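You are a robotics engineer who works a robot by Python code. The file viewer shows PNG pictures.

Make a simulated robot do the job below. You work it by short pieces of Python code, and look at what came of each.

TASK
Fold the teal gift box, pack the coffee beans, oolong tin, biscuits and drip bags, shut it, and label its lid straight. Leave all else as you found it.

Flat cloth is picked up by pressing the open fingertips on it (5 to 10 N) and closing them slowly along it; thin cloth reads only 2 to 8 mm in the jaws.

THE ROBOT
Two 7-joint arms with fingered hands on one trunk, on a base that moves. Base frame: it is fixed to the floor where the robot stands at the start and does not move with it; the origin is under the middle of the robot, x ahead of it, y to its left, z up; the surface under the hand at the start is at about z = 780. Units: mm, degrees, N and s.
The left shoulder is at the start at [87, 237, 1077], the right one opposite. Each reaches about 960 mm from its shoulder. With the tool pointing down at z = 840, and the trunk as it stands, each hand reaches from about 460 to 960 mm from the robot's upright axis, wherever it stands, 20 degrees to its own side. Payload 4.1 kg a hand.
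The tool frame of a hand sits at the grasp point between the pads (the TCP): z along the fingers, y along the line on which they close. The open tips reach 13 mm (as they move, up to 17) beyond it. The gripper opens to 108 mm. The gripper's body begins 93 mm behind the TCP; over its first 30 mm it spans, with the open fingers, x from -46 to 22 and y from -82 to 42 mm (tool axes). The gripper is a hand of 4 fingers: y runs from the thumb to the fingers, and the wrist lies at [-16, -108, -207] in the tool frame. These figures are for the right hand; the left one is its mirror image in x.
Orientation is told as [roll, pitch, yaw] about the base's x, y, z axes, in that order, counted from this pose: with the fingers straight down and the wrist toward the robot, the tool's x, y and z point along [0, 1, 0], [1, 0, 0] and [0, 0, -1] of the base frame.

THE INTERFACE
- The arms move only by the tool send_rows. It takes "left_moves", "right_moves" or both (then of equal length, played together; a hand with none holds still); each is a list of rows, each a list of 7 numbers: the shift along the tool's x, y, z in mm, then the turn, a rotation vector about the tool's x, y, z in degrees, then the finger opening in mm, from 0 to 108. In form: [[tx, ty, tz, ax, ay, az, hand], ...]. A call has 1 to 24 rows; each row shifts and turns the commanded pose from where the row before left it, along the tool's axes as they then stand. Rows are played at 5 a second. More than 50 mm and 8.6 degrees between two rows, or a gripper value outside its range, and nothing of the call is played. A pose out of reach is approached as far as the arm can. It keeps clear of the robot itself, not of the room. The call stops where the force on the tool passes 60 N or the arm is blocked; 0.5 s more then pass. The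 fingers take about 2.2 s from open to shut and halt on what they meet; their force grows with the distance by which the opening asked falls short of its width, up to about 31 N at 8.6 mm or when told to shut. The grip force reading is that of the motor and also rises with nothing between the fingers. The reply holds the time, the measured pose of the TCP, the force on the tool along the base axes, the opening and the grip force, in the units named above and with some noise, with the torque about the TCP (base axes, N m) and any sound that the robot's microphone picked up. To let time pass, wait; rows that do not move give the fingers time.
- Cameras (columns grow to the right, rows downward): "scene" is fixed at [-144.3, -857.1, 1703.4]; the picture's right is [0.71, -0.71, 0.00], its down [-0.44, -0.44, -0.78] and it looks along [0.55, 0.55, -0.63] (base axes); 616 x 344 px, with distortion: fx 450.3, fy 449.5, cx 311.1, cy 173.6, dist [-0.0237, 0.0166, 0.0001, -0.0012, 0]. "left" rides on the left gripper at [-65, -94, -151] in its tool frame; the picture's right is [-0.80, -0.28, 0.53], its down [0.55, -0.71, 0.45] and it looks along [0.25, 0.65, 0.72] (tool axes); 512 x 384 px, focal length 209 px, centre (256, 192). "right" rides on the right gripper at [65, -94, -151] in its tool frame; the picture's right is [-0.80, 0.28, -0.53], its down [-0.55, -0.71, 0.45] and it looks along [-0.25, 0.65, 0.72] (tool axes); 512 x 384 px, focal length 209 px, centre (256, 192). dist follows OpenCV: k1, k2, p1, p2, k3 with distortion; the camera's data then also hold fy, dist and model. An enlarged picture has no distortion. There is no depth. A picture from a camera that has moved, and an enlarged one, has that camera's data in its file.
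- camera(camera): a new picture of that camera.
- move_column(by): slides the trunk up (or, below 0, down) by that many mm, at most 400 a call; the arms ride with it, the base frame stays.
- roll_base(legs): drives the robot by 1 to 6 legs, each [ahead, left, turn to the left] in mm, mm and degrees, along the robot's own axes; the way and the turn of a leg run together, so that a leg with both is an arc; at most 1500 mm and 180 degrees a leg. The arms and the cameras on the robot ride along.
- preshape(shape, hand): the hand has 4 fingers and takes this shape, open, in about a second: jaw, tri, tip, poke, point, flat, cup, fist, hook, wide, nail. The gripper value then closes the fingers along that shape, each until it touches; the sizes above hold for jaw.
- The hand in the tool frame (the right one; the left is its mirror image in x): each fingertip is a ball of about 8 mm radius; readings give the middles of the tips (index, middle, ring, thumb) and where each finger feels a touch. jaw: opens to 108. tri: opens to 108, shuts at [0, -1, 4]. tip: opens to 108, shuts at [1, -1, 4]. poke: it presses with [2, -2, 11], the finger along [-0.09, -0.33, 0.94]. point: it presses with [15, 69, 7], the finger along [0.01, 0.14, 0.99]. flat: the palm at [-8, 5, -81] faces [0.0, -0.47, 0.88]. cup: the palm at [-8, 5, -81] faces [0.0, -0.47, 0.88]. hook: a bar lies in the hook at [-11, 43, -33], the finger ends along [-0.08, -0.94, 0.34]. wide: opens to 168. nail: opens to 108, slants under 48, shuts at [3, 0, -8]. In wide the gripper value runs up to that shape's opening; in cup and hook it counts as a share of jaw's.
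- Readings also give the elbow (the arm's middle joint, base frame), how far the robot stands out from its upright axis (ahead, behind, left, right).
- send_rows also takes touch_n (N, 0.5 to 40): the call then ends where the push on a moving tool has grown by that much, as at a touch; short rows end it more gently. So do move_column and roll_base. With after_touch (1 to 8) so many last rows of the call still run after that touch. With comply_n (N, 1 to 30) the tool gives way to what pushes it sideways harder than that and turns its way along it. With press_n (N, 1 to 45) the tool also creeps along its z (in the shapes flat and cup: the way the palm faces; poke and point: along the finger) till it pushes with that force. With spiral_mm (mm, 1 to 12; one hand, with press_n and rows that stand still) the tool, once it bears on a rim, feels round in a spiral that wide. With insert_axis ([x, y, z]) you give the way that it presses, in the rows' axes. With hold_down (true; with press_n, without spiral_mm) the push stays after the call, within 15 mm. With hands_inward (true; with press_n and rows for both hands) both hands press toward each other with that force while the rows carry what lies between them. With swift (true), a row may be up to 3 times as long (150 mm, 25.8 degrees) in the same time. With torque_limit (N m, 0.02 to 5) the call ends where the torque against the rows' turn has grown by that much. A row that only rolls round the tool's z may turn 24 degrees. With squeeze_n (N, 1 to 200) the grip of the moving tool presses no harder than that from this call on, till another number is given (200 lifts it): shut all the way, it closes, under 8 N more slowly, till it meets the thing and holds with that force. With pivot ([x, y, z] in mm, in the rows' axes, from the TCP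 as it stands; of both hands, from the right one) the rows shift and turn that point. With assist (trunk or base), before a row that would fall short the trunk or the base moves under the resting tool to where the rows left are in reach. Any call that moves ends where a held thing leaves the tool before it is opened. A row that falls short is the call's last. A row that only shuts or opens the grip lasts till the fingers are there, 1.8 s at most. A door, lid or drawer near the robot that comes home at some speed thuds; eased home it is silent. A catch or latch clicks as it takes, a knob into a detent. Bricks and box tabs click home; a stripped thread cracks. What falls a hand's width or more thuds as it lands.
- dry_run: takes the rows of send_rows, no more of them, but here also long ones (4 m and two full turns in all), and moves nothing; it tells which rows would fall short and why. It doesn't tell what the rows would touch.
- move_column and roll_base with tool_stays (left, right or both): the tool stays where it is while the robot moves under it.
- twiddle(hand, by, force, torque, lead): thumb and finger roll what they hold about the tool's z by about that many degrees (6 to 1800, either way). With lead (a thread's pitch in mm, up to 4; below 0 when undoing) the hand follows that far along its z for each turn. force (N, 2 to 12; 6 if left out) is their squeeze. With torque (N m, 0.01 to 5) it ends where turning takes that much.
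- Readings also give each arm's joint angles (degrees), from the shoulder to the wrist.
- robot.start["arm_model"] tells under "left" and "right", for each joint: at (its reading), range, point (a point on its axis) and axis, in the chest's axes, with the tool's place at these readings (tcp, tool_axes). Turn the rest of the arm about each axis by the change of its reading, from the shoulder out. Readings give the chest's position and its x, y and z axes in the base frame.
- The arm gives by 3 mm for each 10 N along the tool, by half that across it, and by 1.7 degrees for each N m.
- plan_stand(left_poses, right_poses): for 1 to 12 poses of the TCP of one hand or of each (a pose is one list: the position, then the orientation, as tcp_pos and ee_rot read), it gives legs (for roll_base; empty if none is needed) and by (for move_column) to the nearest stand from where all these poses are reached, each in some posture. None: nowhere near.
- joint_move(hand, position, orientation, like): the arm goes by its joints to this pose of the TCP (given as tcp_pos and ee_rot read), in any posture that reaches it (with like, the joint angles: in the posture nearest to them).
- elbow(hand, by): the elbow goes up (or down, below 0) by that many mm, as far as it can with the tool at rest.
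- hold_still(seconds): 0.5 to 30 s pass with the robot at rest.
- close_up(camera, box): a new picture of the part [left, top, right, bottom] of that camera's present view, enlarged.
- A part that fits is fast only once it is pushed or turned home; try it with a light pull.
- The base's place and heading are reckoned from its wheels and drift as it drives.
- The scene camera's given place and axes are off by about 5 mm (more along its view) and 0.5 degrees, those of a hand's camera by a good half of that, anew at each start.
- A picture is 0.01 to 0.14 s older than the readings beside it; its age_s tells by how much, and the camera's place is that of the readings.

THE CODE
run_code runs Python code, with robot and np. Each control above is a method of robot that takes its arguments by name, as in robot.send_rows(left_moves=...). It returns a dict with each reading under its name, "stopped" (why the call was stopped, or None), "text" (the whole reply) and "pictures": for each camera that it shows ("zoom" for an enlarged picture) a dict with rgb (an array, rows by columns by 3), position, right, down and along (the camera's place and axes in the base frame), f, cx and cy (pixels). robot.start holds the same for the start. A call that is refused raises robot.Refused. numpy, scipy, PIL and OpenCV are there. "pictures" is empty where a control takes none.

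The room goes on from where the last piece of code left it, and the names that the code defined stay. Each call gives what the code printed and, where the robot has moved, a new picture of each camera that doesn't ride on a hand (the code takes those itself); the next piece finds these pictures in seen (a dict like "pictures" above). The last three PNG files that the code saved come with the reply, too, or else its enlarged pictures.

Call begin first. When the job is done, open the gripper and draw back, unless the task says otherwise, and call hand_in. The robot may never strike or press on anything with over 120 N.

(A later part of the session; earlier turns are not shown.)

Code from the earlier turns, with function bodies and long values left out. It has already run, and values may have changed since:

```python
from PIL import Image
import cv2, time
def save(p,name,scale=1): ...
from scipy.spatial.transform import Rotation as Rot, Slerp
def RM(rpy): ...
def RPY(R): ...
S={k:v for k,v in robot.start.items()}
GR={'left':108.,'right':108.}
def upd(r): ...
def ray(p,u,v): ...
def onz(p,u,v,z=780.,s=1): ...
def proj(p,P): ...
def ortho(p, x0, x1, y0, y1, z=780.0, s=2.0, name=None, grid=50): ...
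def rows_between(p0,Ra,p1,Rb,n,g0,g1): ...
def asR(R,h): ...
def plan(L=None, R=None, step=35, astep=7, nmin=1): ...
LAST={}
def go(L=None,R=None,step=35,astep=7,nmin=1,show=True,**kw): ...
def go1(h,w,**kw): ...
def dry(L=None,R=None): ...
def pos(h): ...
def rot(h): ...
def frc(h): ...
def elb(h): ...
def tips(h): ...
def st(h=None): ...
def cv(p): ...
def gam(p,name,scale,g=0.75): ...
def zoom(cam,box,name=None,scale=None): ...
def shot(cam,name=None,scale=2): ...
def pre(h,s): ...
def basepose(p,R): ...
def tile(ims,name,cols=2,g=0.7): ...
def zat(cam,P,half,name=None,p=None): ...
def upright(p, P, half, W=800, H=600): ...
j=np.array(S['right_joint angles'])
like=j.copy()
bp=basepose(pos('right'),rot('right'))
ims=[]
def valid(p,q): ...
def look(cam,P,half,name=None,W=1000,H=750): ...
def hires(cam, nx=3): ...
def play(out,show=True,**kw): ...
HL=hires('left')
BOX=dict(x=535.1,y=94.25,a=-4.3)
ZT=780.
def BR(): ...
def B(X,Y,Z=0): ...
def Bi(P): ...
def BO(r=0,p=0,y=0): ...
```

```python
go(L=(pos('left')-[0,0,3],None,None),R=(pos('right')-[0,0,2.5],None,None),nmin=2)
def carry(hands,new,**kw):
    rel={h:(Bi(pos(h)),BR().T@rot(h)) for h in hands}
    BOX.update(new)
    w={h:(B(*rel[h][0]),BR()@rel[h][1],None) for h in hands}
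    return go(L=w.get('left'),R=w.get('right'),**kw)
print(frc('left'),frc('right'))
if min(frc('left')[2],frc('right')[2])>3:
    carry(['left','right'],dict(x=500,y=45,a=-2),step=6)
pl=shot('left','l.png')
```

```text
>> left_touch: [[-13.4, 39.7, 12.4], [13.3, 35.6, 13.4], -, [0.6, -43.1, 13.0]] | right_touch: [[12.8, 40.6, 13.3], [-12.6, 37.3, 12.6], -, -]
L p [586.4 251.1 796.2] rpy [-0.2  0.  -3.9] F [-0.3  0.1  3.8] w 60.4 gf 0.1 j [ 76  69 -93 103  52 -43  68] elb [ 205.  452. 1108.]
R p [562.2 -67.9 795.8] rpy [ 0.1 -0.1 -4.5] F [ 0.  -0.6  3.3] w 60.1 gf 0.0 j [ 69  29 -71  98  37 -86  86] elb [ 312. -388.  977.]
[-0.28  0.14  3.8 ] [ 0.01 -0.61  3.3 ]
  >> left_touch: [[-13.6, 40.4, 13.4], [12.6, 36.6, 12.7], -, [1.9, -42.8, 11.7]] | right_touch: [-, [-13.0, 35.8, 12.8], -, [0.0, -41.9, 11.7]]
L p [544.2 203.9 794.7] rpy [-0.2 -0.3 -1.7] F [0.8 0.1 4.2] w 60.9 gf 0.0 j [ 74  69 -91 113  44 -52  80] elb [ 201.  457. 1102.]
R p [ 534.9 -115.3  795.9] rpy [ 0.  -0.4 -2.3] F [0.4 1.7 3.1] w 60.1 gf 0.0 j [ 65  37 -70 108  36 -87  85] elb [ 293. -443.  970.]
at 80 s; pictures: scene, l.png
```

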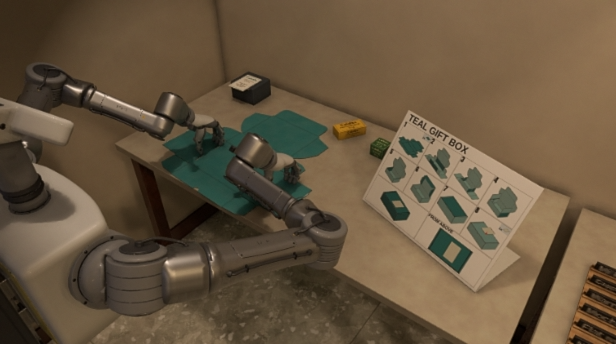

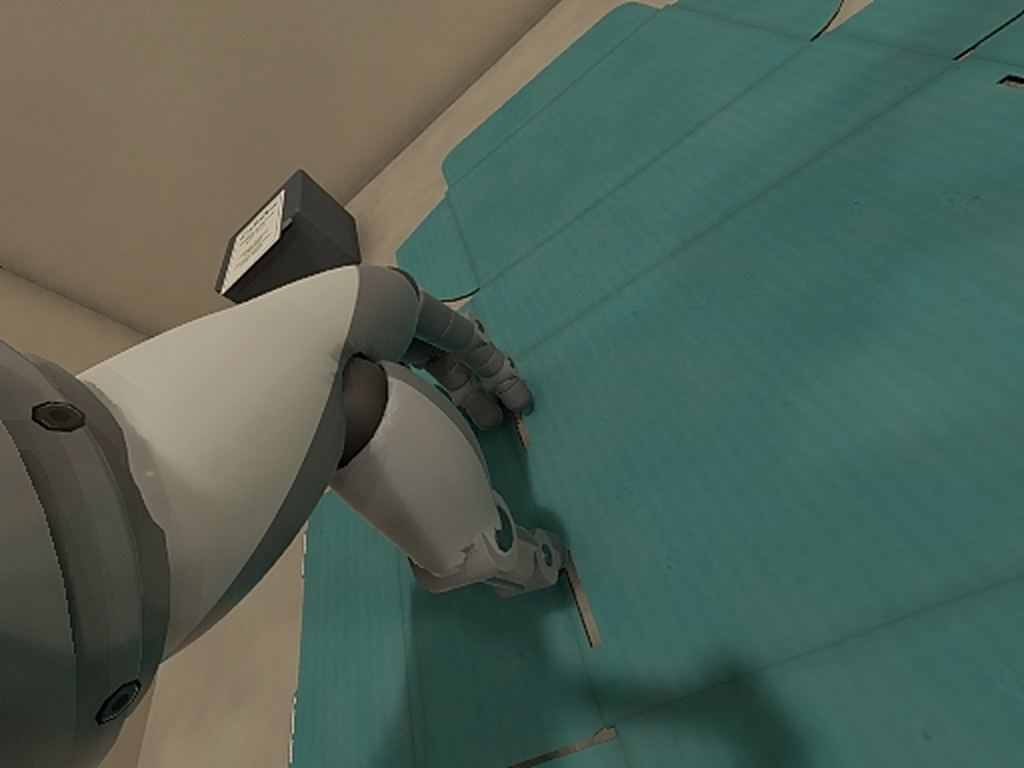

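```python
go(L=(pos('left')+[0,0,120],None,None),R=(pos('right')+[0,0,120],None,None))
ANG=dict(F=0,Bk=0,lid=0,tuck=0,dL=0,dR=0,eFL=0,eFR=0,eBL=0,eBR=0,sL=0,sR=0,pL=0,pR=0,iL=0,iR=0)
def hinge(p,ax,deg):
    T=np.eye(4); Rm=Rot.from_rotvec(np.radians(deg)*np.array(ax,float)).as_matrix(); p=np.array([p[0],p[1],3.]); T[:3,:3]=Rm; T[:3,3]=p-Rm@p; return T
def panels(A=None):
    A={**ANG,**(A or {})}; P={}; I=np.eye(4)
    rect=lambda x0,x1,y0,y1:[(x0,y0),(x1,y0),(x1,y1),(x0,y1)]
    P['base']=(I,rect(-81.5,81.5,-125,125))
    TFr=hinge((-81.5,0),(0,1,0),A['F']); P['F']=(TFr,rect(-155.2,-81.5,-122,122))
    TB=hinge((81.5,0),(0,-1,0),A['Bk']); P['Bk']=(TB,rect(81.5,155.2,-122,122))
    TL=TB@hinge((155.2,0),(0,-1,0),A['lid']); P['lid']=(TL,rect(155.2,314.1,-114.5,114.5))
    P['tuck']=(TL@hinge((314.1,0),(0,-1,0),A['tuck']),[(314.1,-109),(365,-109),(378,-103),(382.7,-91),(382.7,91),(378,103),(365,109),(314.1,109)])
    for s,c in ((1,'L'),(-1,'R')):
        m=lambda L:[(x,s*y) for x,y in L]
        P['d'+c]=(TL@hinge((0,s*114),(s,0,0),A['d'+c]),m([(157,114),(160,127),(174,146),(197,165),(224.5,179.6),(284.7,179.6),(307,114)]))
        P['eB'+c]=(TB@hinge((0,s*122),(s,0,0),A['eB'+c]),m([(84,122),(84,195),(88,199),(137.8,199),(149.8,173.5),(153.5,122)]))
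        P['eF'+c]=(TFr@hinge((0,s*122),(s,0,0),A['eF'+c]),m([(-84,122),(-84,195),(-88,199),(-137.8,199),(-149.8,173.5),(-153.5,122)]))
        T1=hinge((0,s*125),(s,0,0),A['s'+c]); P['s'+c]=(T1,m(rect(-82,82,125,201)))
        T2=T1@hinge((0,s*201),(s,0,0),A['p'+c]); P['p'+c]=(T2,m(rect(-78.5,78.5,201,207.2)))
        T3=T2@hinge((0,s*207.2),(s,0,0),A['i'+c]); P['i'+c]=(T3,m([(-78.5,207.2),(78.5,207.2),(75,279.6),(-75,279.6)]))
        P['slot1'+c]=(I,m(rect(26.5,59.5,116.2,121))); P['slot2'+c]=(I,m(rect(-59.5,-26.5,116.2,121)))
    return P
def PP(name,x,y,z=3,A=None):
    T=panels(A)[name][0]; return B(*(T@np.array([x,y,z,1.]))[:3])
def overlay(p,name,A=None,scale=1,only=None,g=0.7):
    im=(255*(p['rgb']/255.)**g).astype(np.uint8)
    if scale!=1: im=cv2.resize(im,None,fx=scale,fy=scale,interpolation=cv2.INTER_CUBIC)
    for k,(T,poly) in panels(A).items():
        if only and k not in only: continue
        Q=np.array([B(*(T@np.array([x,y,3,1.]))[:3]) for x,y in poly])
        for a,b in zip(Q,np.roll(Q,-1,0)):
            seg=a+(b-a)*np.linspace(0,1,12)[:,None]
            ok=(seg-p['position'])@p['along']>20
            uv=(proj(p,seg)+.5)*scale-.5
            for i in range(11):
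                if ok[i] and ok[i+1] and np.abs(uv[i:i+2]).max()<5000: cv2.line(im,tuple(np.round(uv[i]*8).astype(int).tolist()),tuple(np.round(uv[i+1]*8).astype(int).tolist()),(255,60,60),1,cv2.LINE_AA,3)
    Image.fromarray(im).save(name)
def fitpose(pairs):
    # pairs: (box XY, table xy)
    a=np.array([p[0] for p in pairs],float); b=np.array([p[1][:2] for p in pairs],float)
    a0,b0=a-a.mean(0),b-b.mean(0); th=np.arctan2((a0[:,0]*b0[:,1]-a0[:,1]*b0[:,0]).sum(),(a0*b0).sum())
    Rm=np.array([[np.cos(th),-np.sin(th)],[np.sin(th),np.cos(th)]]); c=b.mean(0)-Rm@a.mean(0)
    BOX.update(x=c[0],y=c[1],a=np.degrees(th)); print(BOX,'res',(a@Rm.T+c-b).round(1).tolist())
pre('left','flat'); pre('right','flat')
pl=shot('left'); pr=shot('right')
ortho(pl,340,950,-230,420,z=783.5,s=1.5,name='a.png'); ortho(pr,340,950,-230,420,z=783.5,s=1.5,name='b.png')
```

```text
L p [546.8 201.8 911.9] rpy [-0.2 -0.1 -1.7] F [-0.  -0.8  0. ] w 59.7 gf 0.0 j [ 88  74 -89 116  61 -58  72] elb [ 187.  458. 1168.]
R p [ 535.7 -116.   913.3] rpy [ 0.1 -0.2 -2.3] F [-0.   0.6  0.1] w 60.3 gf 0.0 j [ 74  39 -62 111  48 -95  83] elb [ 310. -442. 1038.]
left flat w 103.6 [[-12.2, 99.0, -21.8], [11.5, 108.7, -15.4], [35.2, 102.7, -22.7], [-14.1, 51.8, -28.7]]
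right flat w 103.6 [[11.5, 102.3, -24.3], [-12.0, 113.5, -18.9], [-34.8, 101.7, -24.0], [14.0, 51.5, -27.4]]
at 83 s; pictures: scene, a.png, b.png
```

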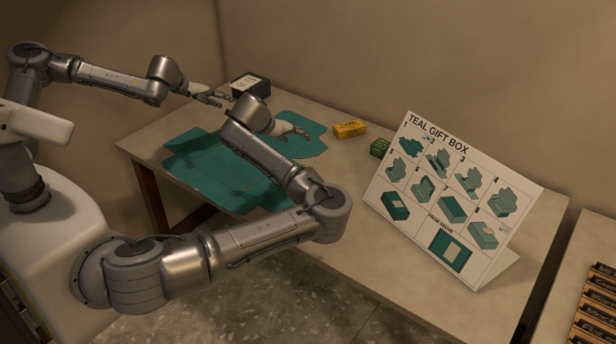

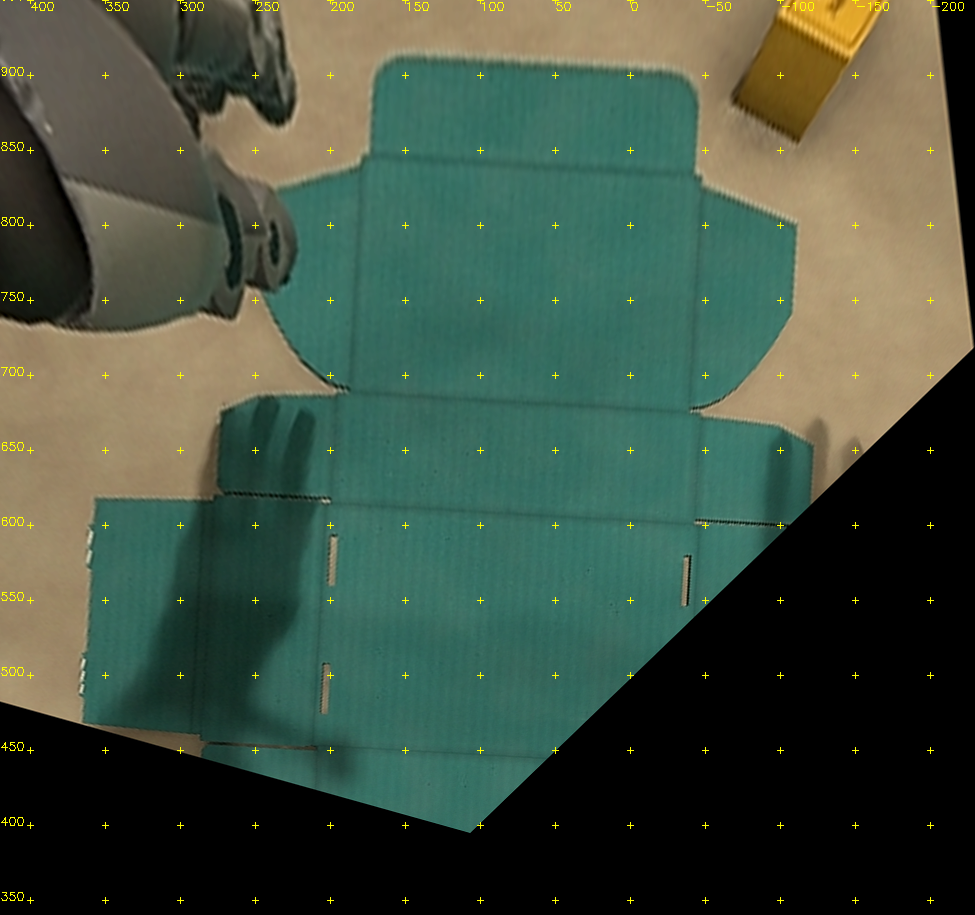

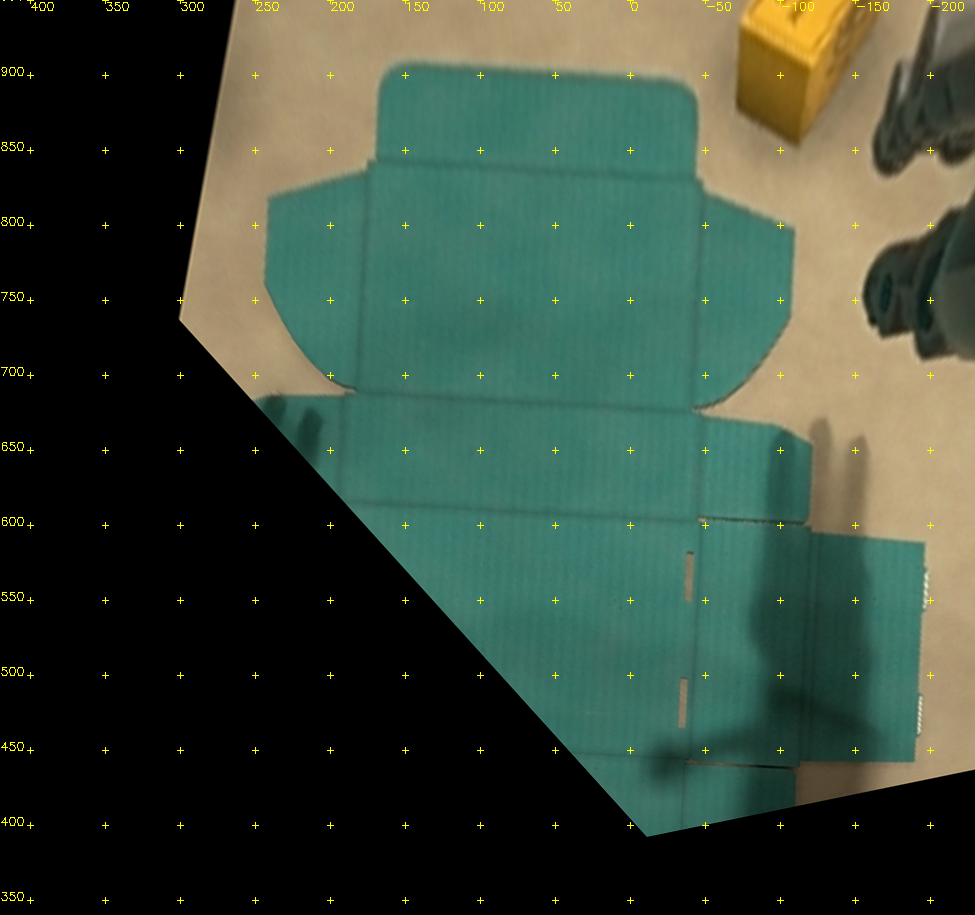

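```python
def opx(u,v,x1=950,y1=420,s=1.5): return np.array([x1-v/s,y1-u/s])
SL=dict(LB=(43,118.6),LF=(-43,118.6),RB=(43,-118.6),RF=(-43,-118.6))
fitpose([(SL['LB'],opx(332,561)),(SL['LF'],opx(325,688)),(SL['RB'],opx(688,578)),(SL['RF'],opx(682,703))])
def tcp_for(P,R,off): return np.array(P,float)-R@np.array(off,float)
OFL=np.array([11.5,113,-20]); OFR=np.array([-11.5,113,-20])
go(L=(tcp_for(B(55,160,40),BO(),OFL),BO(),108),R=(tcp_for(B(55,-160,40),BO(),OFR),BO(),108))
print(tips('left'),tips('right'))
go(L=(pos('left')-[0,0,40],None,None),step=3,touch_n=4); print(tips('left'))
go(R=(pos('right')-[0,0,40],None,None),step=3,touch_n=4); print(tips('right'))
go(L=(pos('left')-[0,0,3],None,None),R=(pos('right')-[0,0,3],None,None),nmin=2)
```

```text
{'x': np.float64(528.3333333333334), 'y': np.float64(82.16666666666666), 'a': np.float64(-2.613312453072335)} res [[0.7, 0.0], [-0.5, -0.7], [1.2, 0.4], [-1.4, 0.3]]
L p [476.4 235.4 799.8] rpy [-0.2  0.  -2.6] F [ 0.3 -0.7  0.2] w 103.6 gf 0.1 j [ 73  80 -93 125  39 -51  82] elb [ 145.  492. 1120.]
R p [461.5 -65.9 801.7] rpy [ 0.1  0.5 -2.3] F [0.  0.2 0. ] w 0.2 gf 0.1 j [ 67  32 -72 118  36 -97  95] elb [ 301. -416.  965.]
[[580.23 218.98 826.94]
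 [591.43 241.18 821.16]
 [584.03 265.75 825.38]
 [529.89 219.25 829.45]] [[ 565.97  -57.12  826.72]
 [ 577.33  -82.38  821.56]
 [ 564.27 -104.99  826.63]
 [ 515.96  -54.64  830.75]]
  >> left_touch: [-, [11.6, 115.2, -15.9], -, -] | stopped in row 14 (left hand): the force on the tool changed by as much as was asked; the commanded pose now lies on the row's line, as far along as the tool got
L p [476.7 235.  764.9] rpy [-0.1 -0.9 -2.5] F [-0.5  0.6  2. ] w 103.6 gf 0.0 j [ 68  78 -93 123  32 -50  85] elb [ 147.  493. 1093.]
  STOPPED: stopped in row 14 (left hand): the force on the tool changed by as much as was asked; the commanded pose now lies on the row's line, as far along as the tool got
[[580.17 218.78 793.66]
 [593.03 241.14 788.6 ]
 [583.91 265.56 792.2 ]
 [529.8  218.95 795.37]]
  >> left_touch: [-, [11.1, 114.4, -13.1], -, -] | right_touch: [-, [-12.0, 115.8, -17.4], -, -] | stopped in row 14 (right hand): the force on the tool changed by as much as was asked; the commanded pose now lies on the row's line, as far along as the tool got
R p [461.8 -64.3 765.3] rpy [ 0.  -0.4 -2.4] F [ 1.1 -0.1  1.6] w 0.2 gf 0.0 j [ 64  31 -75 115  31 -94  95] elb [ 293. -411.  942.]
  STOPPED: stopped in row 14 (right hand): the force on the tool changed by as much as was asked; the commanded pose now lies on the row's line, as far along as the tool got
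[[ 565.82  -55.55  791.92]
 [ 577.01  -80.54  790.11]
 [ 564.04 -103.42  791.93]
 [ 515.76  -52.98  795.17]]
  >> left_touch: [-, [10.6, 115.4, -17.1], -, -] | right_touch: [-, [-12.5, 117.0, -17.2], -, -]
L p [476.7 235.1 763.8] rpy [ 0.  -1.3 -2.5] F [ 0.2 -0.   1.2] w 103.6 gf 0.1 j [ 67  78 -92 123  31 -50  86] elb [ 149.  494. 1091.]
R p [462.7 -64.2 763.6] rpy [ 0.  -0.7 -2.3] F [-0.1 -0.6  6. ] w 0.2 gf 0.1 j [ 63  31 -75 115  30 -94  95] elb [ 292. -413.  943.]
at 94 s; pictures: scene
```

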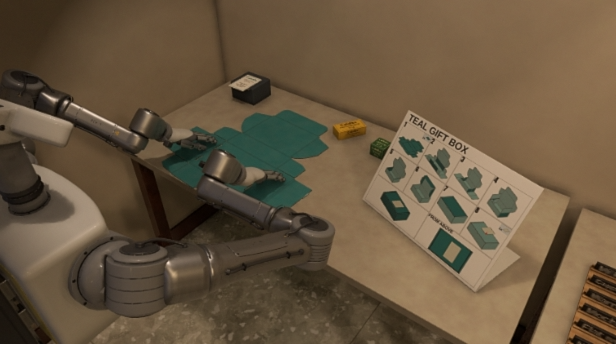

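```python
def nudge(L=None,R=None,**kw):
    f=lambda h,d: None if d is None else (pos(h)+np.array(d,float),None,None)
    return go(L=f('left',L),R=f('right',R),**kw)
def still(s=0.6,show=True):
    r=upd(robot.hold_still(seconds=s))
    if show: st()
    return r
nudge(L=[0,0,-2.5],show=False); still()
carry(['left','right'],dict(x=505,y=55,a=-2),step=5)
pl=shot('left'); overlay(pl,'a.png',scale=2)
```

```text
>> left_touch: [-, [11.6, 117.3, -19.5], [35.0, 104.8, -19.5], [-19.4, 54.9, -20.0]] | right_touch: [-, [-10.9, 116.4, -17.0], -, -]
L p [477.5 235.  762. ] rpy [ 0.  -1.7 -2.5] F [-2.   0.1  4.2] w 103.6 gf 0.0 j [ 66  77 -92 123  30 -50  86] elb [ 150.  493. 1086.]
R p [462.  -65.6 763.5] rpy [-0.  -1.1 -2.4] F [3.  0.2 6.8] w 0.2 gf 0.1 j [ 63  31 -75 115  30 -94  95] elb [ 292. -413.  943.]
  >> left_touch: [-, [10.2, 115.8, -18.4], [36.3, 105.1, -18.6], [-18.5, 54.7, -21.0]] | right_touch: [-, [-12.1, 113.8, -16.4], -, -]
L p [452.2 207.4 761.1] rpy [-0.3 -1.3 -1.9] F [-0.6  0.2  1.7] w 103.6 gf 0.2 j [ 66  76 -92 128  28 -56  90] elb [ 154.  494. 1080.]
R p [440.3 -92.8 765.3] rpy [ 0.1 -1.2 -1.2] F [1.1 2.5 7.8] w 0.2 gf 0.1 j [ 61  35 -75 122  28 -95  95] elb [ 281. -443.  935.]
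at 97 s; pictures: scene, a.png
```

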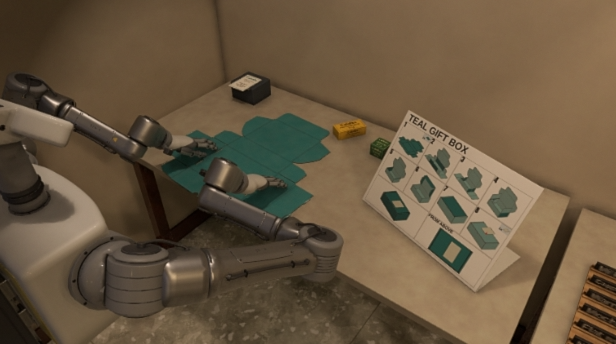

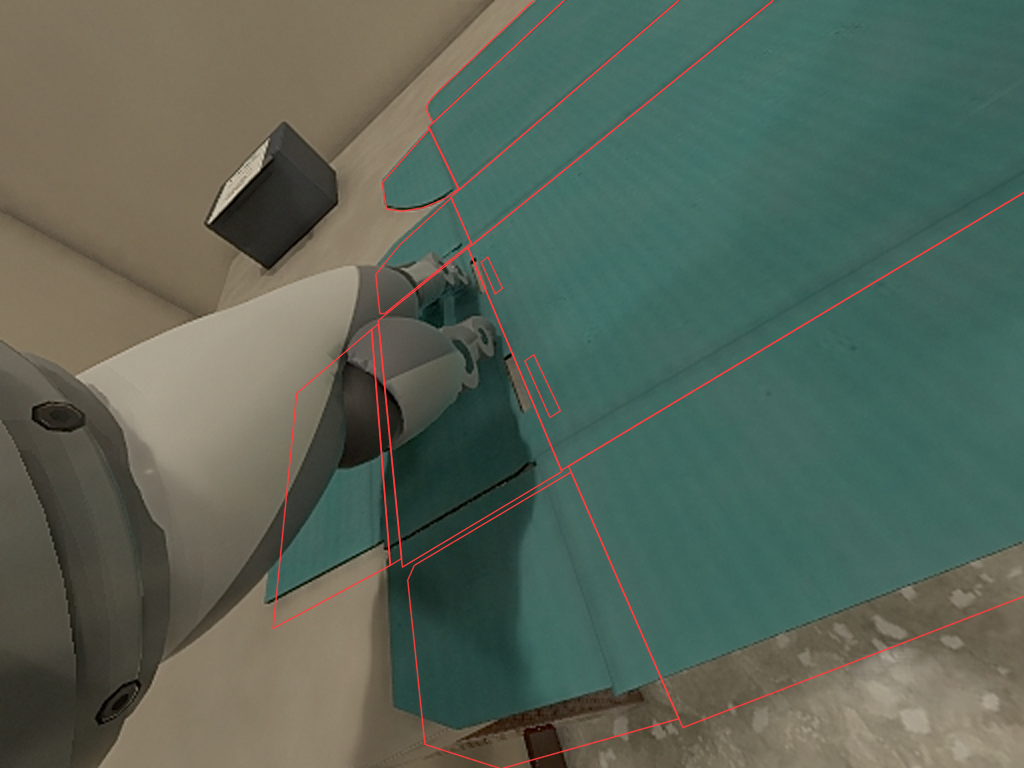

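```python
nudge(L=[0,0,-2],show=False)
carry(['left','right'],dict(x=440,y=-30,a=0),step=5)
pl=shot('left'); overlay(pl,'a.png',scale=2); pr=shot('right'); overlay(pr,'b.png',scale=2)
```

```text
>> left_touch: [-, [11.3, 116.6, -18.0], -, [-19.2, 55.0, -20.3]] | right_touch: [-, [-11.8, 114.8, -15.8], -, -]
  >> left_touch: [-, [11.1, 114.8, -16.5], -, -] | right_touch: [-, [-12.0, 113.7, -15.6], -, -]
L p [383.1 119.4 762.9] rpy [-0.  -2.1  0.4] F [0.5 1.7 5.2] w 103.6 gf 0.0 j [ 64  66 -93 140  21 -77 103] elb [ 195.  460. 1045.]
R p [ 380.3 -178.7  766.2] rpy [ 0.2 -0.4  0.5] F [0.4 0.8 4.4] w 0.2 gf 0.1 j [ 54  49 -75 138  25 -94  95] elb [ 228. -534.  942.]
at 103 s; pictures: scene, a.png, b.png
```

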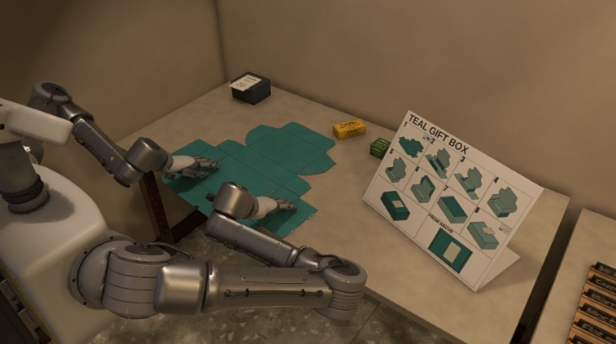

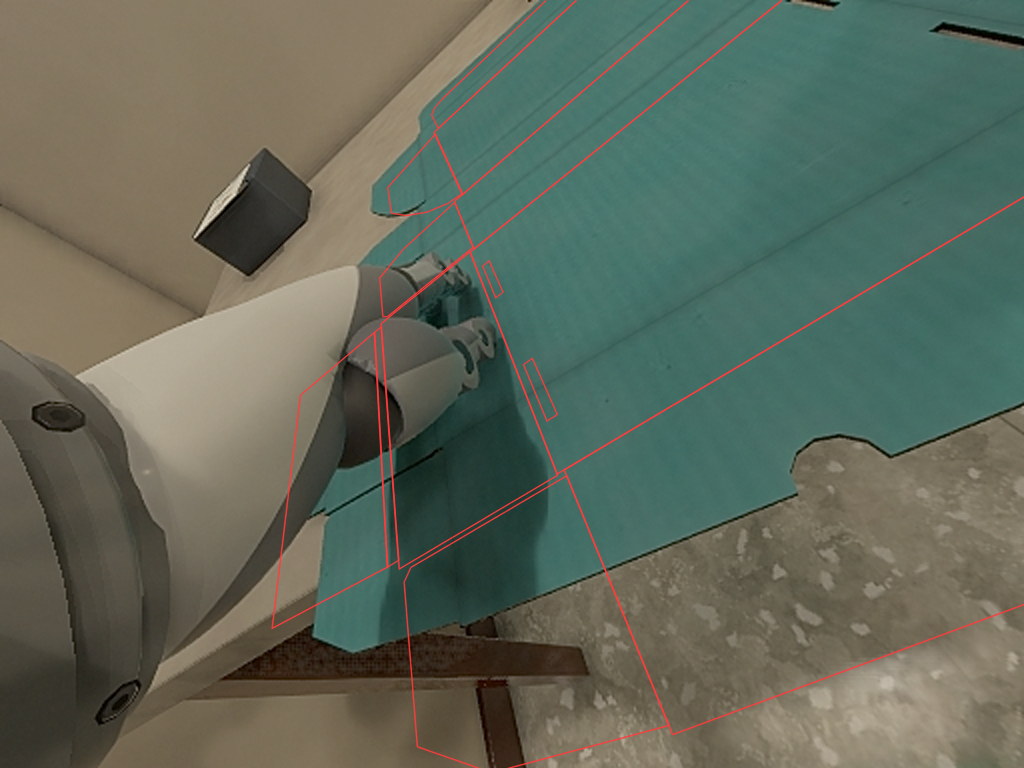

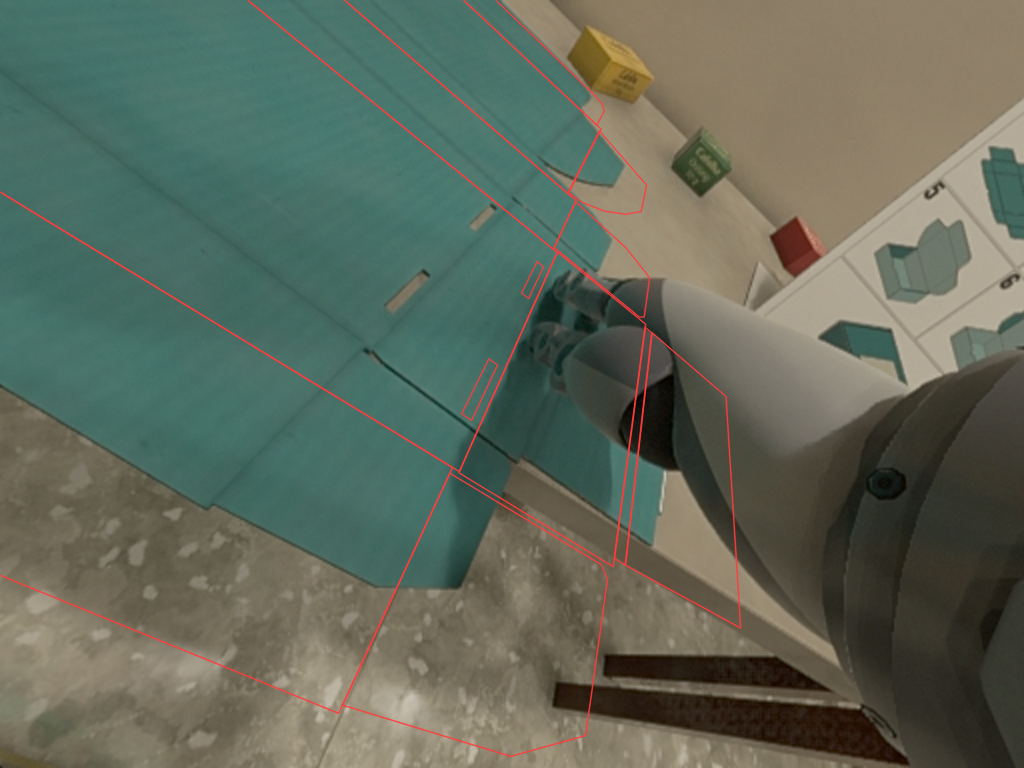

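```python
nudge(L=[60,0,130],R=[60,0,130])
pre('left','jaw'); pre('right','jaw')
r=upd(robot.roll_base(legs=[[-110,0,0]])); print(r['robot x, y, heading'])
go(L=([470,200,1000],[0,10,0],60),R=([470,-190,1000],[0,10,0],60))
pl=shot('left'); pr=shot('right')
ortho(pl,250,860,-330,320,z=783.5,s=1.5,name='a.png'); ortho(pr,250,860,-330,320,z=783.5,s=1.5,name='b.png')
```

```text
L p [445.5 119.4 889.1] rpy [ 0.  -0.9  0.1] F [ 0.2 -0.   0.2] w 103.6 gf 0.0 j [ 81  70 -85 136  48 -74  93] elb [ 204.  451. 1138.]
R p [ 441.3 -180.   893.5] rpy [0.3 0.6 0.1] F [ 0.1 -0.   0.2] w 0.2 gf 0.0 j [ 67  52 -62 133  48 -96  88] elb [ 263. -528. 1034.]
left jaw w 104.6 [[-8.8, 61.6, 2.8], [9.3, 63.2, 3.6], [27.9, 69.1, -1.5], [6.6, -55.2, 4.3]]
right jaw w 103.9 [[9.2, 62.6, 3.5], [-9.7, 65.2, 4.0], [-28.1, 69.0, -2.7], [-7.5, -54.6, 4.2]]
[-239.2, -98.7, 8.1]
L p [469.  199.  999.9] rpy [ 0.   9.8 -0.2] F [-0.  -0.1 -0.2] w 60.2 gf 0.0 j [ 93  67 -79  99  83 -73  54] elb [ 119.  417. 1199.]
R p [ 470.2 -190.  1001.3] rpy [0.1 9.9 0.1] F [-0.2 -0.3  0. ] w 60.0 gf 0.0 j [ 83  45 -56  96  68 -94  64] elb [ 193. -461. 1111.]
at 110 s; pictures: scene, a.png, b.png
```

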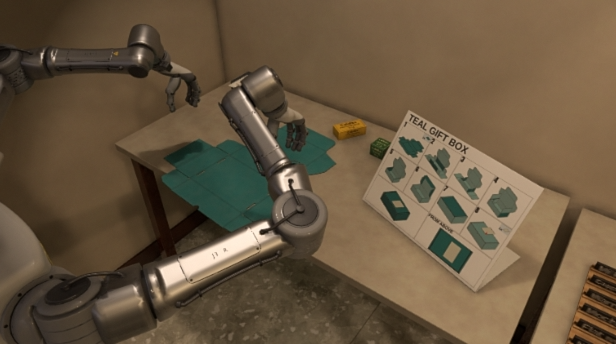

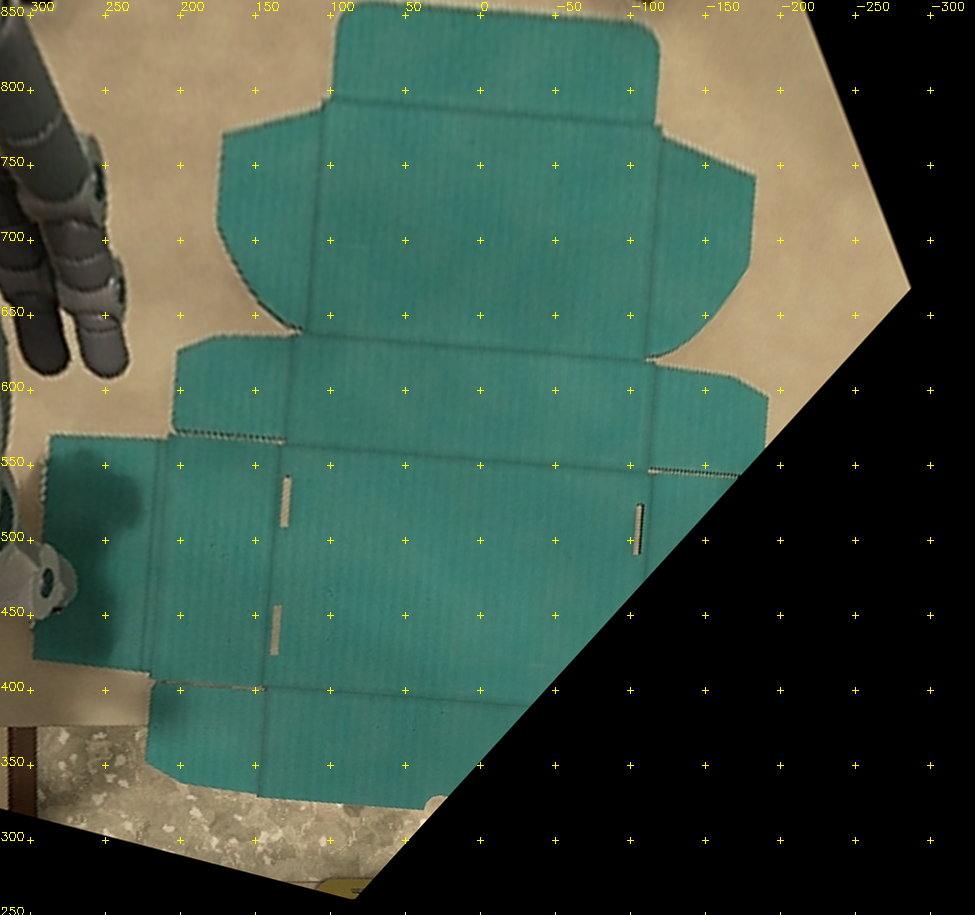

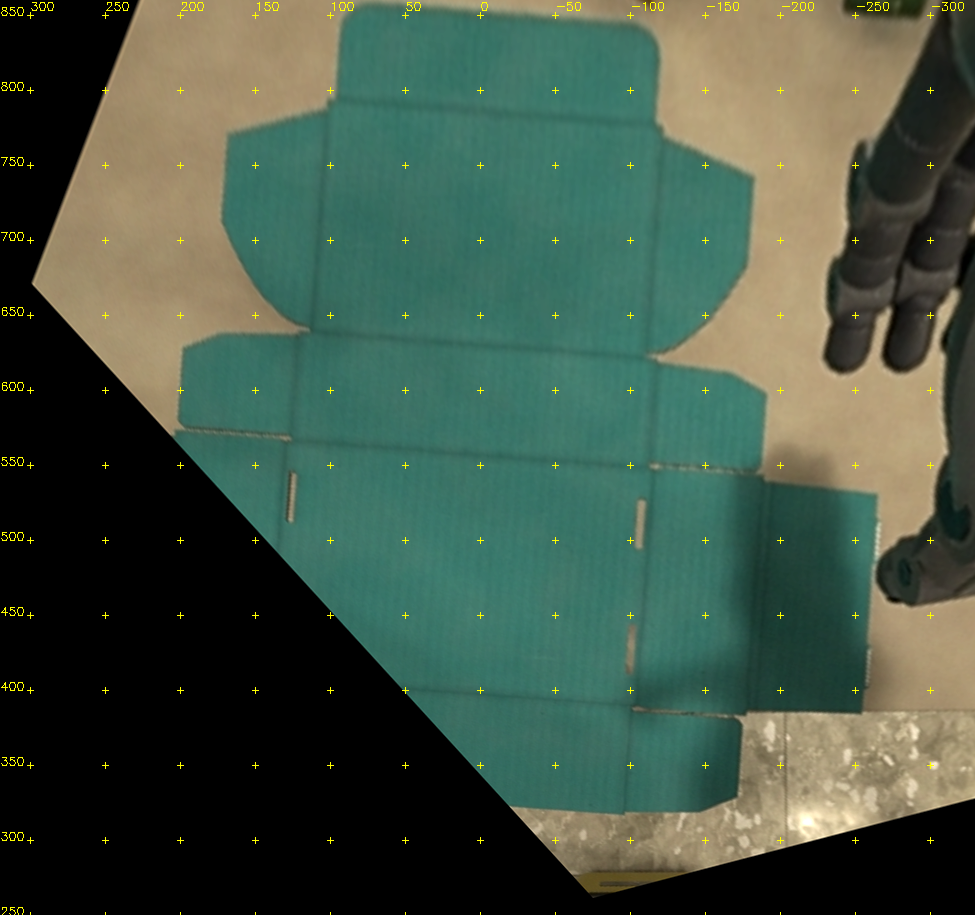

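```python
fitpose([(SL['LB'],opx(285,501,860,320)),(SL['LF'],opx(276,630,860,320)),(SL['RB'],opx(639,527,860,320))])
CAL=[]
def grab():
    still(0.6,False)
    for h in ('left','right'): CAL.append((h,shot(h),pos(h),rot(h)))
grab()
for (pL,oL,pR,oR) in [([430,240,930],[0,0,-35],[430,-240,930],[0,0,35]),([560,200,930],[0,25,0],[560,-200,930],[0,25,0]),([400,170,1080],[-10,25,0],[400,-170,1080],[10,25,0]),([380,170,900],[0,-10,10],[380,-170,900],[0,-10,-10])]:
    go(L=(pL,oL),R=(pR,oR)); grab()
def tealscore(rgb):
    f=rgb.astype(np.float32); return (f[...,1]-f[...,0])/(f.sum(2)+20)
tile([np.dstack([np.clip(tealscore(c[1]['rgb'])*800+100,0,255).astype(np.uint8)]*3) for c in CAL[:6]],'a.png',3)
```

```text
{'x': np.float64(474.4109637090509), 'y': np.float64(14.935522727705646), 'a': np.float64(-4.13194073012397)} res [[-0.2, 0.1], [0.1, 0.3], [0.1, -0.5]]
L p [429.7 240.7 932.1] rpy [  0.3   0.1 -34.9] F [-0.3  0.2 -0.1] w 60.3 gf 0.0 j [ 80  79 -75 108  90 -48  14] elb [  47.  481. 1158.]
R p [ 430.9 -240.6  929.6] rpy [-0.1 -0.1 34.8] F [0.6 0.  0.8] w 60.1 gf 0.1 j [ 66  60 -52 112  70 -68  31] elb [ 123. -563. 1057.]
L p [560.8 201.1 926.9] rpy [-0.2 25.3  0. ] F [ 0.1 -0.5 -0.1] w 60.3 gf 0.0 j [ 92  41 -81  49  95 -80  27] elb [ 206.  277. 1151.]
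R p [ 559.  -199.2  927.7] rpy [-0.1 25.1  0. ] F [-1.1 -0.6  0.3] w 60.1 gf 0.1 j [ 88  27 -62  48  76 -89  37] elb [ 227. -338. 1110.]
L p [ 396.7  168.9 1083.1] rpy [-10.3  24.9  -0.2] F [0.5 0.1 0.8] w 60.3 gf 0.0 j [102  68 -76  95 108 -85  55] elb [  99.  414. 1241.]
R p [ 397.5 -170.6 1082.9] rpy [ 9.8 25.1  0. ] F [0.6 0.4 0.2] w 60.0 gf 0.0 j [  91   49  -52   95   93 -100   71] elb [ 183. -469. 1173.]
L p [382.1 171.9 897.7] rpy [ 0.4 -9.9 10.1] F [-0.2  0.2 -0.5] w 60.3 gf 0.1 j [ 84  73 -90 132  38 -75 100] elb [  78.  458. 1142.]
R p [ 383.5 -170.9  900.9] rpy [  0.2 -10.1 -10. ] F [ 0.8 -0.1  0.7] w 60.0 gf 0.0 j [ 76  50 -74 128  39 -97 101] elb [ 175. -499. 1062.]
at 123 s; pictures: scene, a.png
```

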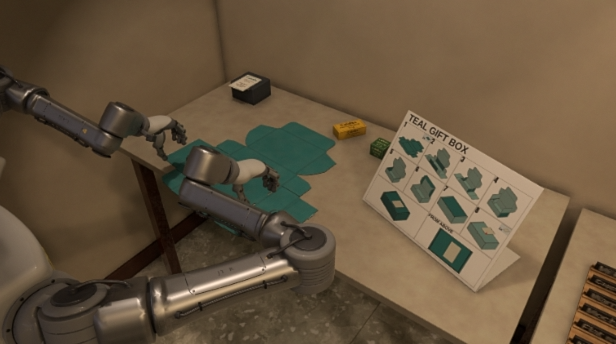

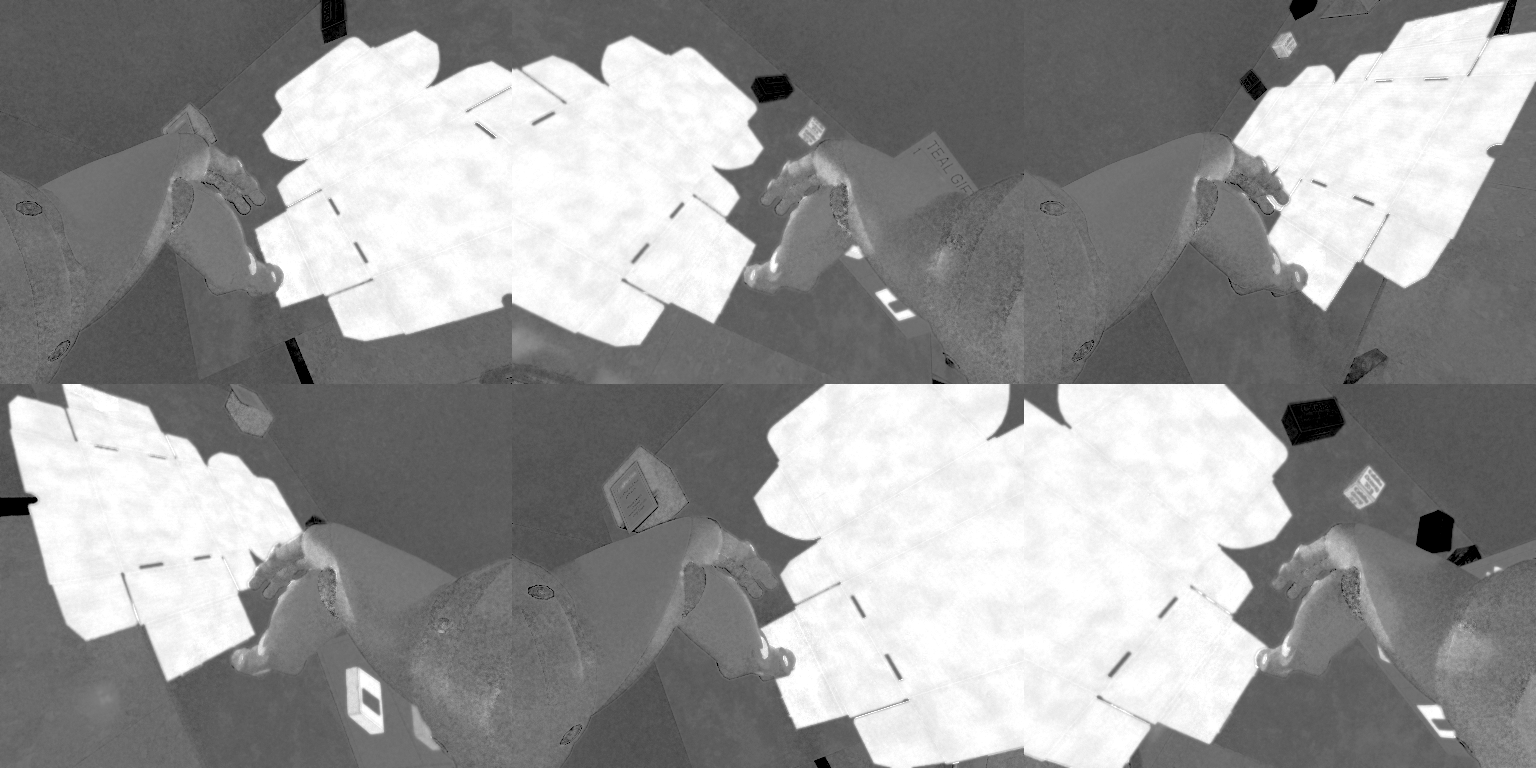

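```python
from scipy.optimize import least_squares
from scipy import ndimage as ndi
def sdf(rgb):
    f=rgb.astype(np.float32); sc=cv2.resize(cv2.GaussianBlur(tealscore(rgb),(0,0),0.5),None,fx=3,fy=3,interpolation=cv2.INTER_CUBIC)
    m=sc>0.065; return (ndi.distance_transform_edt(~m)-ndi.distance_transform_edt(m))/3
edges=[]
for s in (1,-1):
    for a,b in [((382.7,0),(382.7,88)),((362,109),(320,109)),((302,128),(287,174)),((280,179.6),(230,179.6)),((153,130),(150,170)),((134,199),(92,199)),((78.3,212),(75.3,275)),((-78.3,212),(-75.3,275)),((20,279.6),(-20,279.6)),((-134,199),(-92,199)),((-155.2,20),(-155.2,118))]:
        for k in np.linspace(0,1,6): edges.append((a[0]+(b[0]-a[0])*k,s*(a[1]+(b[1]-a[1])*k)))
edges=np.array(edges); SD=[sdf(c[1]['rgb']) for c in CAL]
def corr(p,x):
    q=dict(p); M=np.array([p['right'],p['down'],p['along']]).T; M2=M@Rot.from_rotvec(np.radians(x[:3])).as_matrix()
    q['right'],q['down'],q['along']=M2.T; q['position']=p['position']+M@np.array(x[3:6]); return q
def model(x):
    a=np.radians(x[14]); Rm=np.array([[np.cos(a),-np.sin(a)],[np.sin(a),np.cos(a)]])
    return np.c_[(edges*x[15])@Rm.T+x[12:14],np.full(len(edges),783.5)]
x0=np.r_[np.zeros(12),BOX['x'],BOX['y'],BOX['a'],1.]
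def smp(i,x):
    h,p=CAL[i][:2]; uv=proj(corr(p,x[:6] if h=='left' else x[6:12]),model(x))
    ok=(uv[:,0]>4)&(uv[:,0]<508)&(uv[:,1]>4)&(uv[:,1]<380)
    return ndi.map_coordinates(SD[i],[(uv[:,1]+.5)*3-.5,(uv[:,0]+.5)*3-.5],order=1,mode='nearest'),ok
x=x0.copy()
for thr in (7,3,2):
    OK=[]
    for i in range(len(CAL)):
        d,ok=smp(i,x); OK.append(ok&(np.abs(d)<thr))
    def res(x): return np.r_[np.concatenate([smp(i,x)[0][OK[i]] for i in range(len(CAL))]),x[3:6]/2,x[9:12]/2]
    sol=least_squares(res,x,loss='soft_l1',f_scale=0.5,x_scale=[.3,.3,.3,2,2,2]*2+[2,2,.3,.01],diff_step=None); x=sol.x
    print(x.round(3),np.std(res(x0)),np.std(res(x)),len(res(x)))
print([round(float(np.std(smp(i,x)[0][OK[i]])),2) for i in range(len(CAL))], x[15])
XC=x.copy()
```

```text
[ -0.07   0.14  -0.25  -2.72   0.25  -3.03  -0.08   0.23  -0.15   3.01   0.78 -11.03 474.2   14.96  -4.24   1.  ] 1.4365638381760812 1.1803722748720196 999
[ -0.06   0.15  -0.27  -2.78   0.3   -3.11  -0.07   0.23  -0.17   3.25   0.91 -11.36 474.27  14.9   -4.23   1.01] 1.3008016873882948 0.7325672151297061 971
[ -0.04   0.15  -0.27  -2.87   0.47  -3.15  -0.08   0.23  -0.17   3.31   0.85 -11.51 474.27  14.95  -4.24   1.01] 1.2661716107535468 0.6506152092174883 953
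[0.47, 0.36, 0.52, 0.6, 0.64, 0.41, 0.68, 0.36, 0.68, 0.5] 1.0063581395404728
at 123 s; pictures: none, as the robot has not moved
```

```python
def smp(i,x):
    h,p=CAL[i][:2]; k=0 if h=='left' else 1
    q=corr(p,x[6*k:6*k+6]); q['f']=p['f']*(1+x[16+k]/100)
    uv=proj(q,model(x))
    ok=(uv[:,0]>4)&(uv[:,0]<508)&(uv[:,1]>4)&(uv[:,1]<380)
    return ndi.map_coordinates(SD[i],[(uv[:,1]+.5)*3-.5,(uv[:,0]+.5)*3-.5],order=1,mode='nearest')-x[18+k],ok
for wf in (0.01,100):
  x=np.r_[XC,0,0,0,0]
  for thr in (3,2):
    OK=[]
    for i in range(len(CAL)):
        d,ok=smp(i,x); OK.append(ok&(np.abs(d)<thr))
    def res(x): return np.r_[np.concatenate([smp(i,x)[0][OK[i]] for i in range(len(CAL))]),x[3:6]/2,x[9:12]/2,x[16:18]*wf]
    sol=least_squares(res,x,loss='soft_l1',f_scale=0.5,x_scale=[.3,.3,.3,2,2,2]*2+[2,2,.3,.01,1,1,.3,.3]); x=sol.x
  print(x.round(3),x[15],np.std(res(x)),len(res(x)))
print(CAL[0][1]['f'],CAL[0][1]['cx'],CAL[0][1]['cy'])
```

```text
[ -0.18   0.25  -0.26  -3.35   0.07  -0.4   -0.13   0.19  -0.19   3.28   0.74  -9.43 474.22  14.96  -4.22   1.01  -0.71  -0.51   0.87   0.83] 1.013280065775261 0.5248559173767097 955
[ -0.11   0.26  -0.23  -3.05   0.49  -2.52  -0.05   0.17  -0.19   3.31   1.58 -11.34 473.8   15.01  -4.23   1.01  -0.    -0.     1.05   0.86] 1.013964768484569 0.5494784809706923 957
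209.2 256.0 192.0
at 123 s; pictures: none, as the robot has not moved
```

```python
CC={'left':XC[:6],'right':XC[6:12]}
def zoom(cam,box,name=None,scale=None):
    p=cv(robot.close_up(camera=cam,box=[float(b) for b in box])['pictures']['zoom'])
    if cam in CC: p=corr(p,CC[cam])
    if name: gam(p,name,scale or (1.7 if cam=='scene' else 2))
    return p
def shot(cam,name=None,scale=2):
    p=cv(robot.camera(camera=cam)['pictures'][cam])
    if cam in CC: p=corr(p,CC[cam])
    if name: gam(p,name,scale)
    return p
BOX.update(x=XC[12],y=XC[13],a=XC[14])
def dry(L=None,R=None):
    out=plan(L,R,step=400,astep=60)
    r=robot.dry_run(**{h+'_moves':out[h] for h in out}); print('DRY:',' | '.join(l for l in r['text'].split('\n') if 'fingertips' not in l)); return 'every row is in reach' in r['text']
TH_R=np.array([-3,-34,3.])
def fw(th,pitch,r=58,Y=-50):
    a=np.radians(th); P=B(-81.5-r*np.cos(a)-11*np.sin(a),Y,3+r*np.sin(a)-11*np.cos(a)); R=BO(0,pitch,0)
    return (tcp_for(P,R,TH_R),R,50)
w0=fw(-10,-55); wa=(w0[0]+[-45,0,0],w0[1],50)
path=[(wa[0]+[0,-30,100],wa[1],50),wa,w0]+[fw(th,-55+th*0.5) for th in (20,50,80,110)]
dry(R=path)
dry(L=[(B(20,45,100),BO(0,0,-60),40),(B(20,45,16),BO(0,0,-60),40)])
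```

```text
DRY: every row is in reach
DRY: every row is in reach
at 123 s; pictures: scene
```

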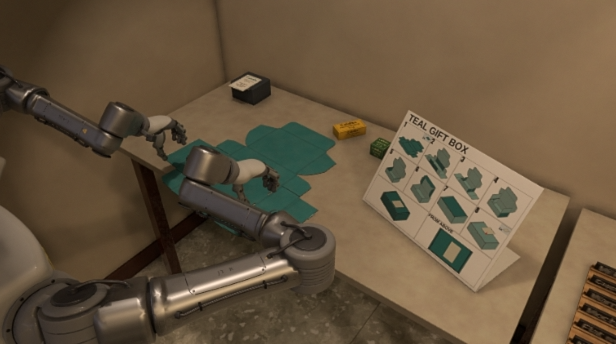

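```python
go(L=[(B(20,45,100),BO(0,0,-60),40),(B(20,45,28),BO(0,0,-60),40)])
go(L=(B(20,45,5),None,None),step=3,touch_n=4); nudge(L=[0,0,-3.5])
go(R=path[:2]); go(R=path[2],step=10,touch_n=4)
print(Bi(tips('right')))
pl=shot('left'); overlay(pl,'a.png',scale=2); pr=shot('right'); overlay(pr,'b.png',scale=2)
```

```text
L p [496.9  55.9 808.4] rpy [  0.1  -0.1 -64.6] F [-0.2  1.   0.2] w 39.8 gf 0.1 j [ 84  50 -86  84 109 -41 -22] elb [ 178.  344. 1104.]
  >> left_touch: [-, -, -, [-1.6, -32.5, 12.6]] | stopped in row 7 (left hand): the force on the tool changed by as much as was asked; the commanded pose now lies on the row's line, as far along as the tool got
L p [498.9  58.4 796.2] rpy [  0.2   0.  -64.6] F [ 1.  -1.2  1. ] w 40.3 gf 0.2 j [ 83  49 -86  83 109 -41 -22] elb [ 180.  347. 1095.]
  STOPPED: stopped in row 7 (left hand): the force on the tool changed by as much as was asked; the commanded pose now lies on the row's line, as far along as the tool got
  >> left_touch: [-, -, -, [-0.6, -32.1, 12.8]]
L p [499.1  58.  796. ] rpy [  0.2   0.  -64.4] F [-0.2  1.1  6.4] w 40.9 gf 0.1 j [ 83  49 -86  83 108 -41 -23] elb [ 185.  344. 1094.]
  >> left_touch: [-, [14.0, 26.5, 13.2], -, [-1.7, -32.4, 13.6]] | right hand out of reach, approached as far as the arm can: row 7 (row 7: joint 6, 7 at its end (1 is at the shoulder); short by 4.0 mm and 1.0 degrees)
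R p [310.1 -54.4 893.6] rpy [ -0.5 -53.6  -4.1] F [0.3 0.1 0.5] w 49.7 gf 0.1 j [ 119   10 -135  134   32 -116  172] elb [ 182. -184. 1228.]
  >> left_touch: [-, -, -, [-2.0, -32.2, 12.7]] | right_touch: [-, -, -, [1.3, -34.8, 13.0]] | stopped in row 10 (right hand): the force on the tool changed by as much as was asked; the commanded pose now lies on the row's line, as far along as the tool got
R p [340.1 -30.4 816.6] rpy [  0.3 -54.3  -4.5] F [0.5 1.5 3.1] w 48.6 gf 0.0 j [ 107    5 -138  120   26 -116  169] elb [ 205. -176. 1141.]
  STOPPED: stopped in row 10 (right hand): the force on the tool changed by as much as was asked; the commanded pose now lies on the row's line, as far along as the tool got
[[-109.31  -45.75   60.23]
 [-107.99  -65.25   61.31]
 [-110.37  -82.66   64.45]
 [-146.42  -57.6     9.4 ]]
at 136 s; pictures: scene, a.png, b.png
```

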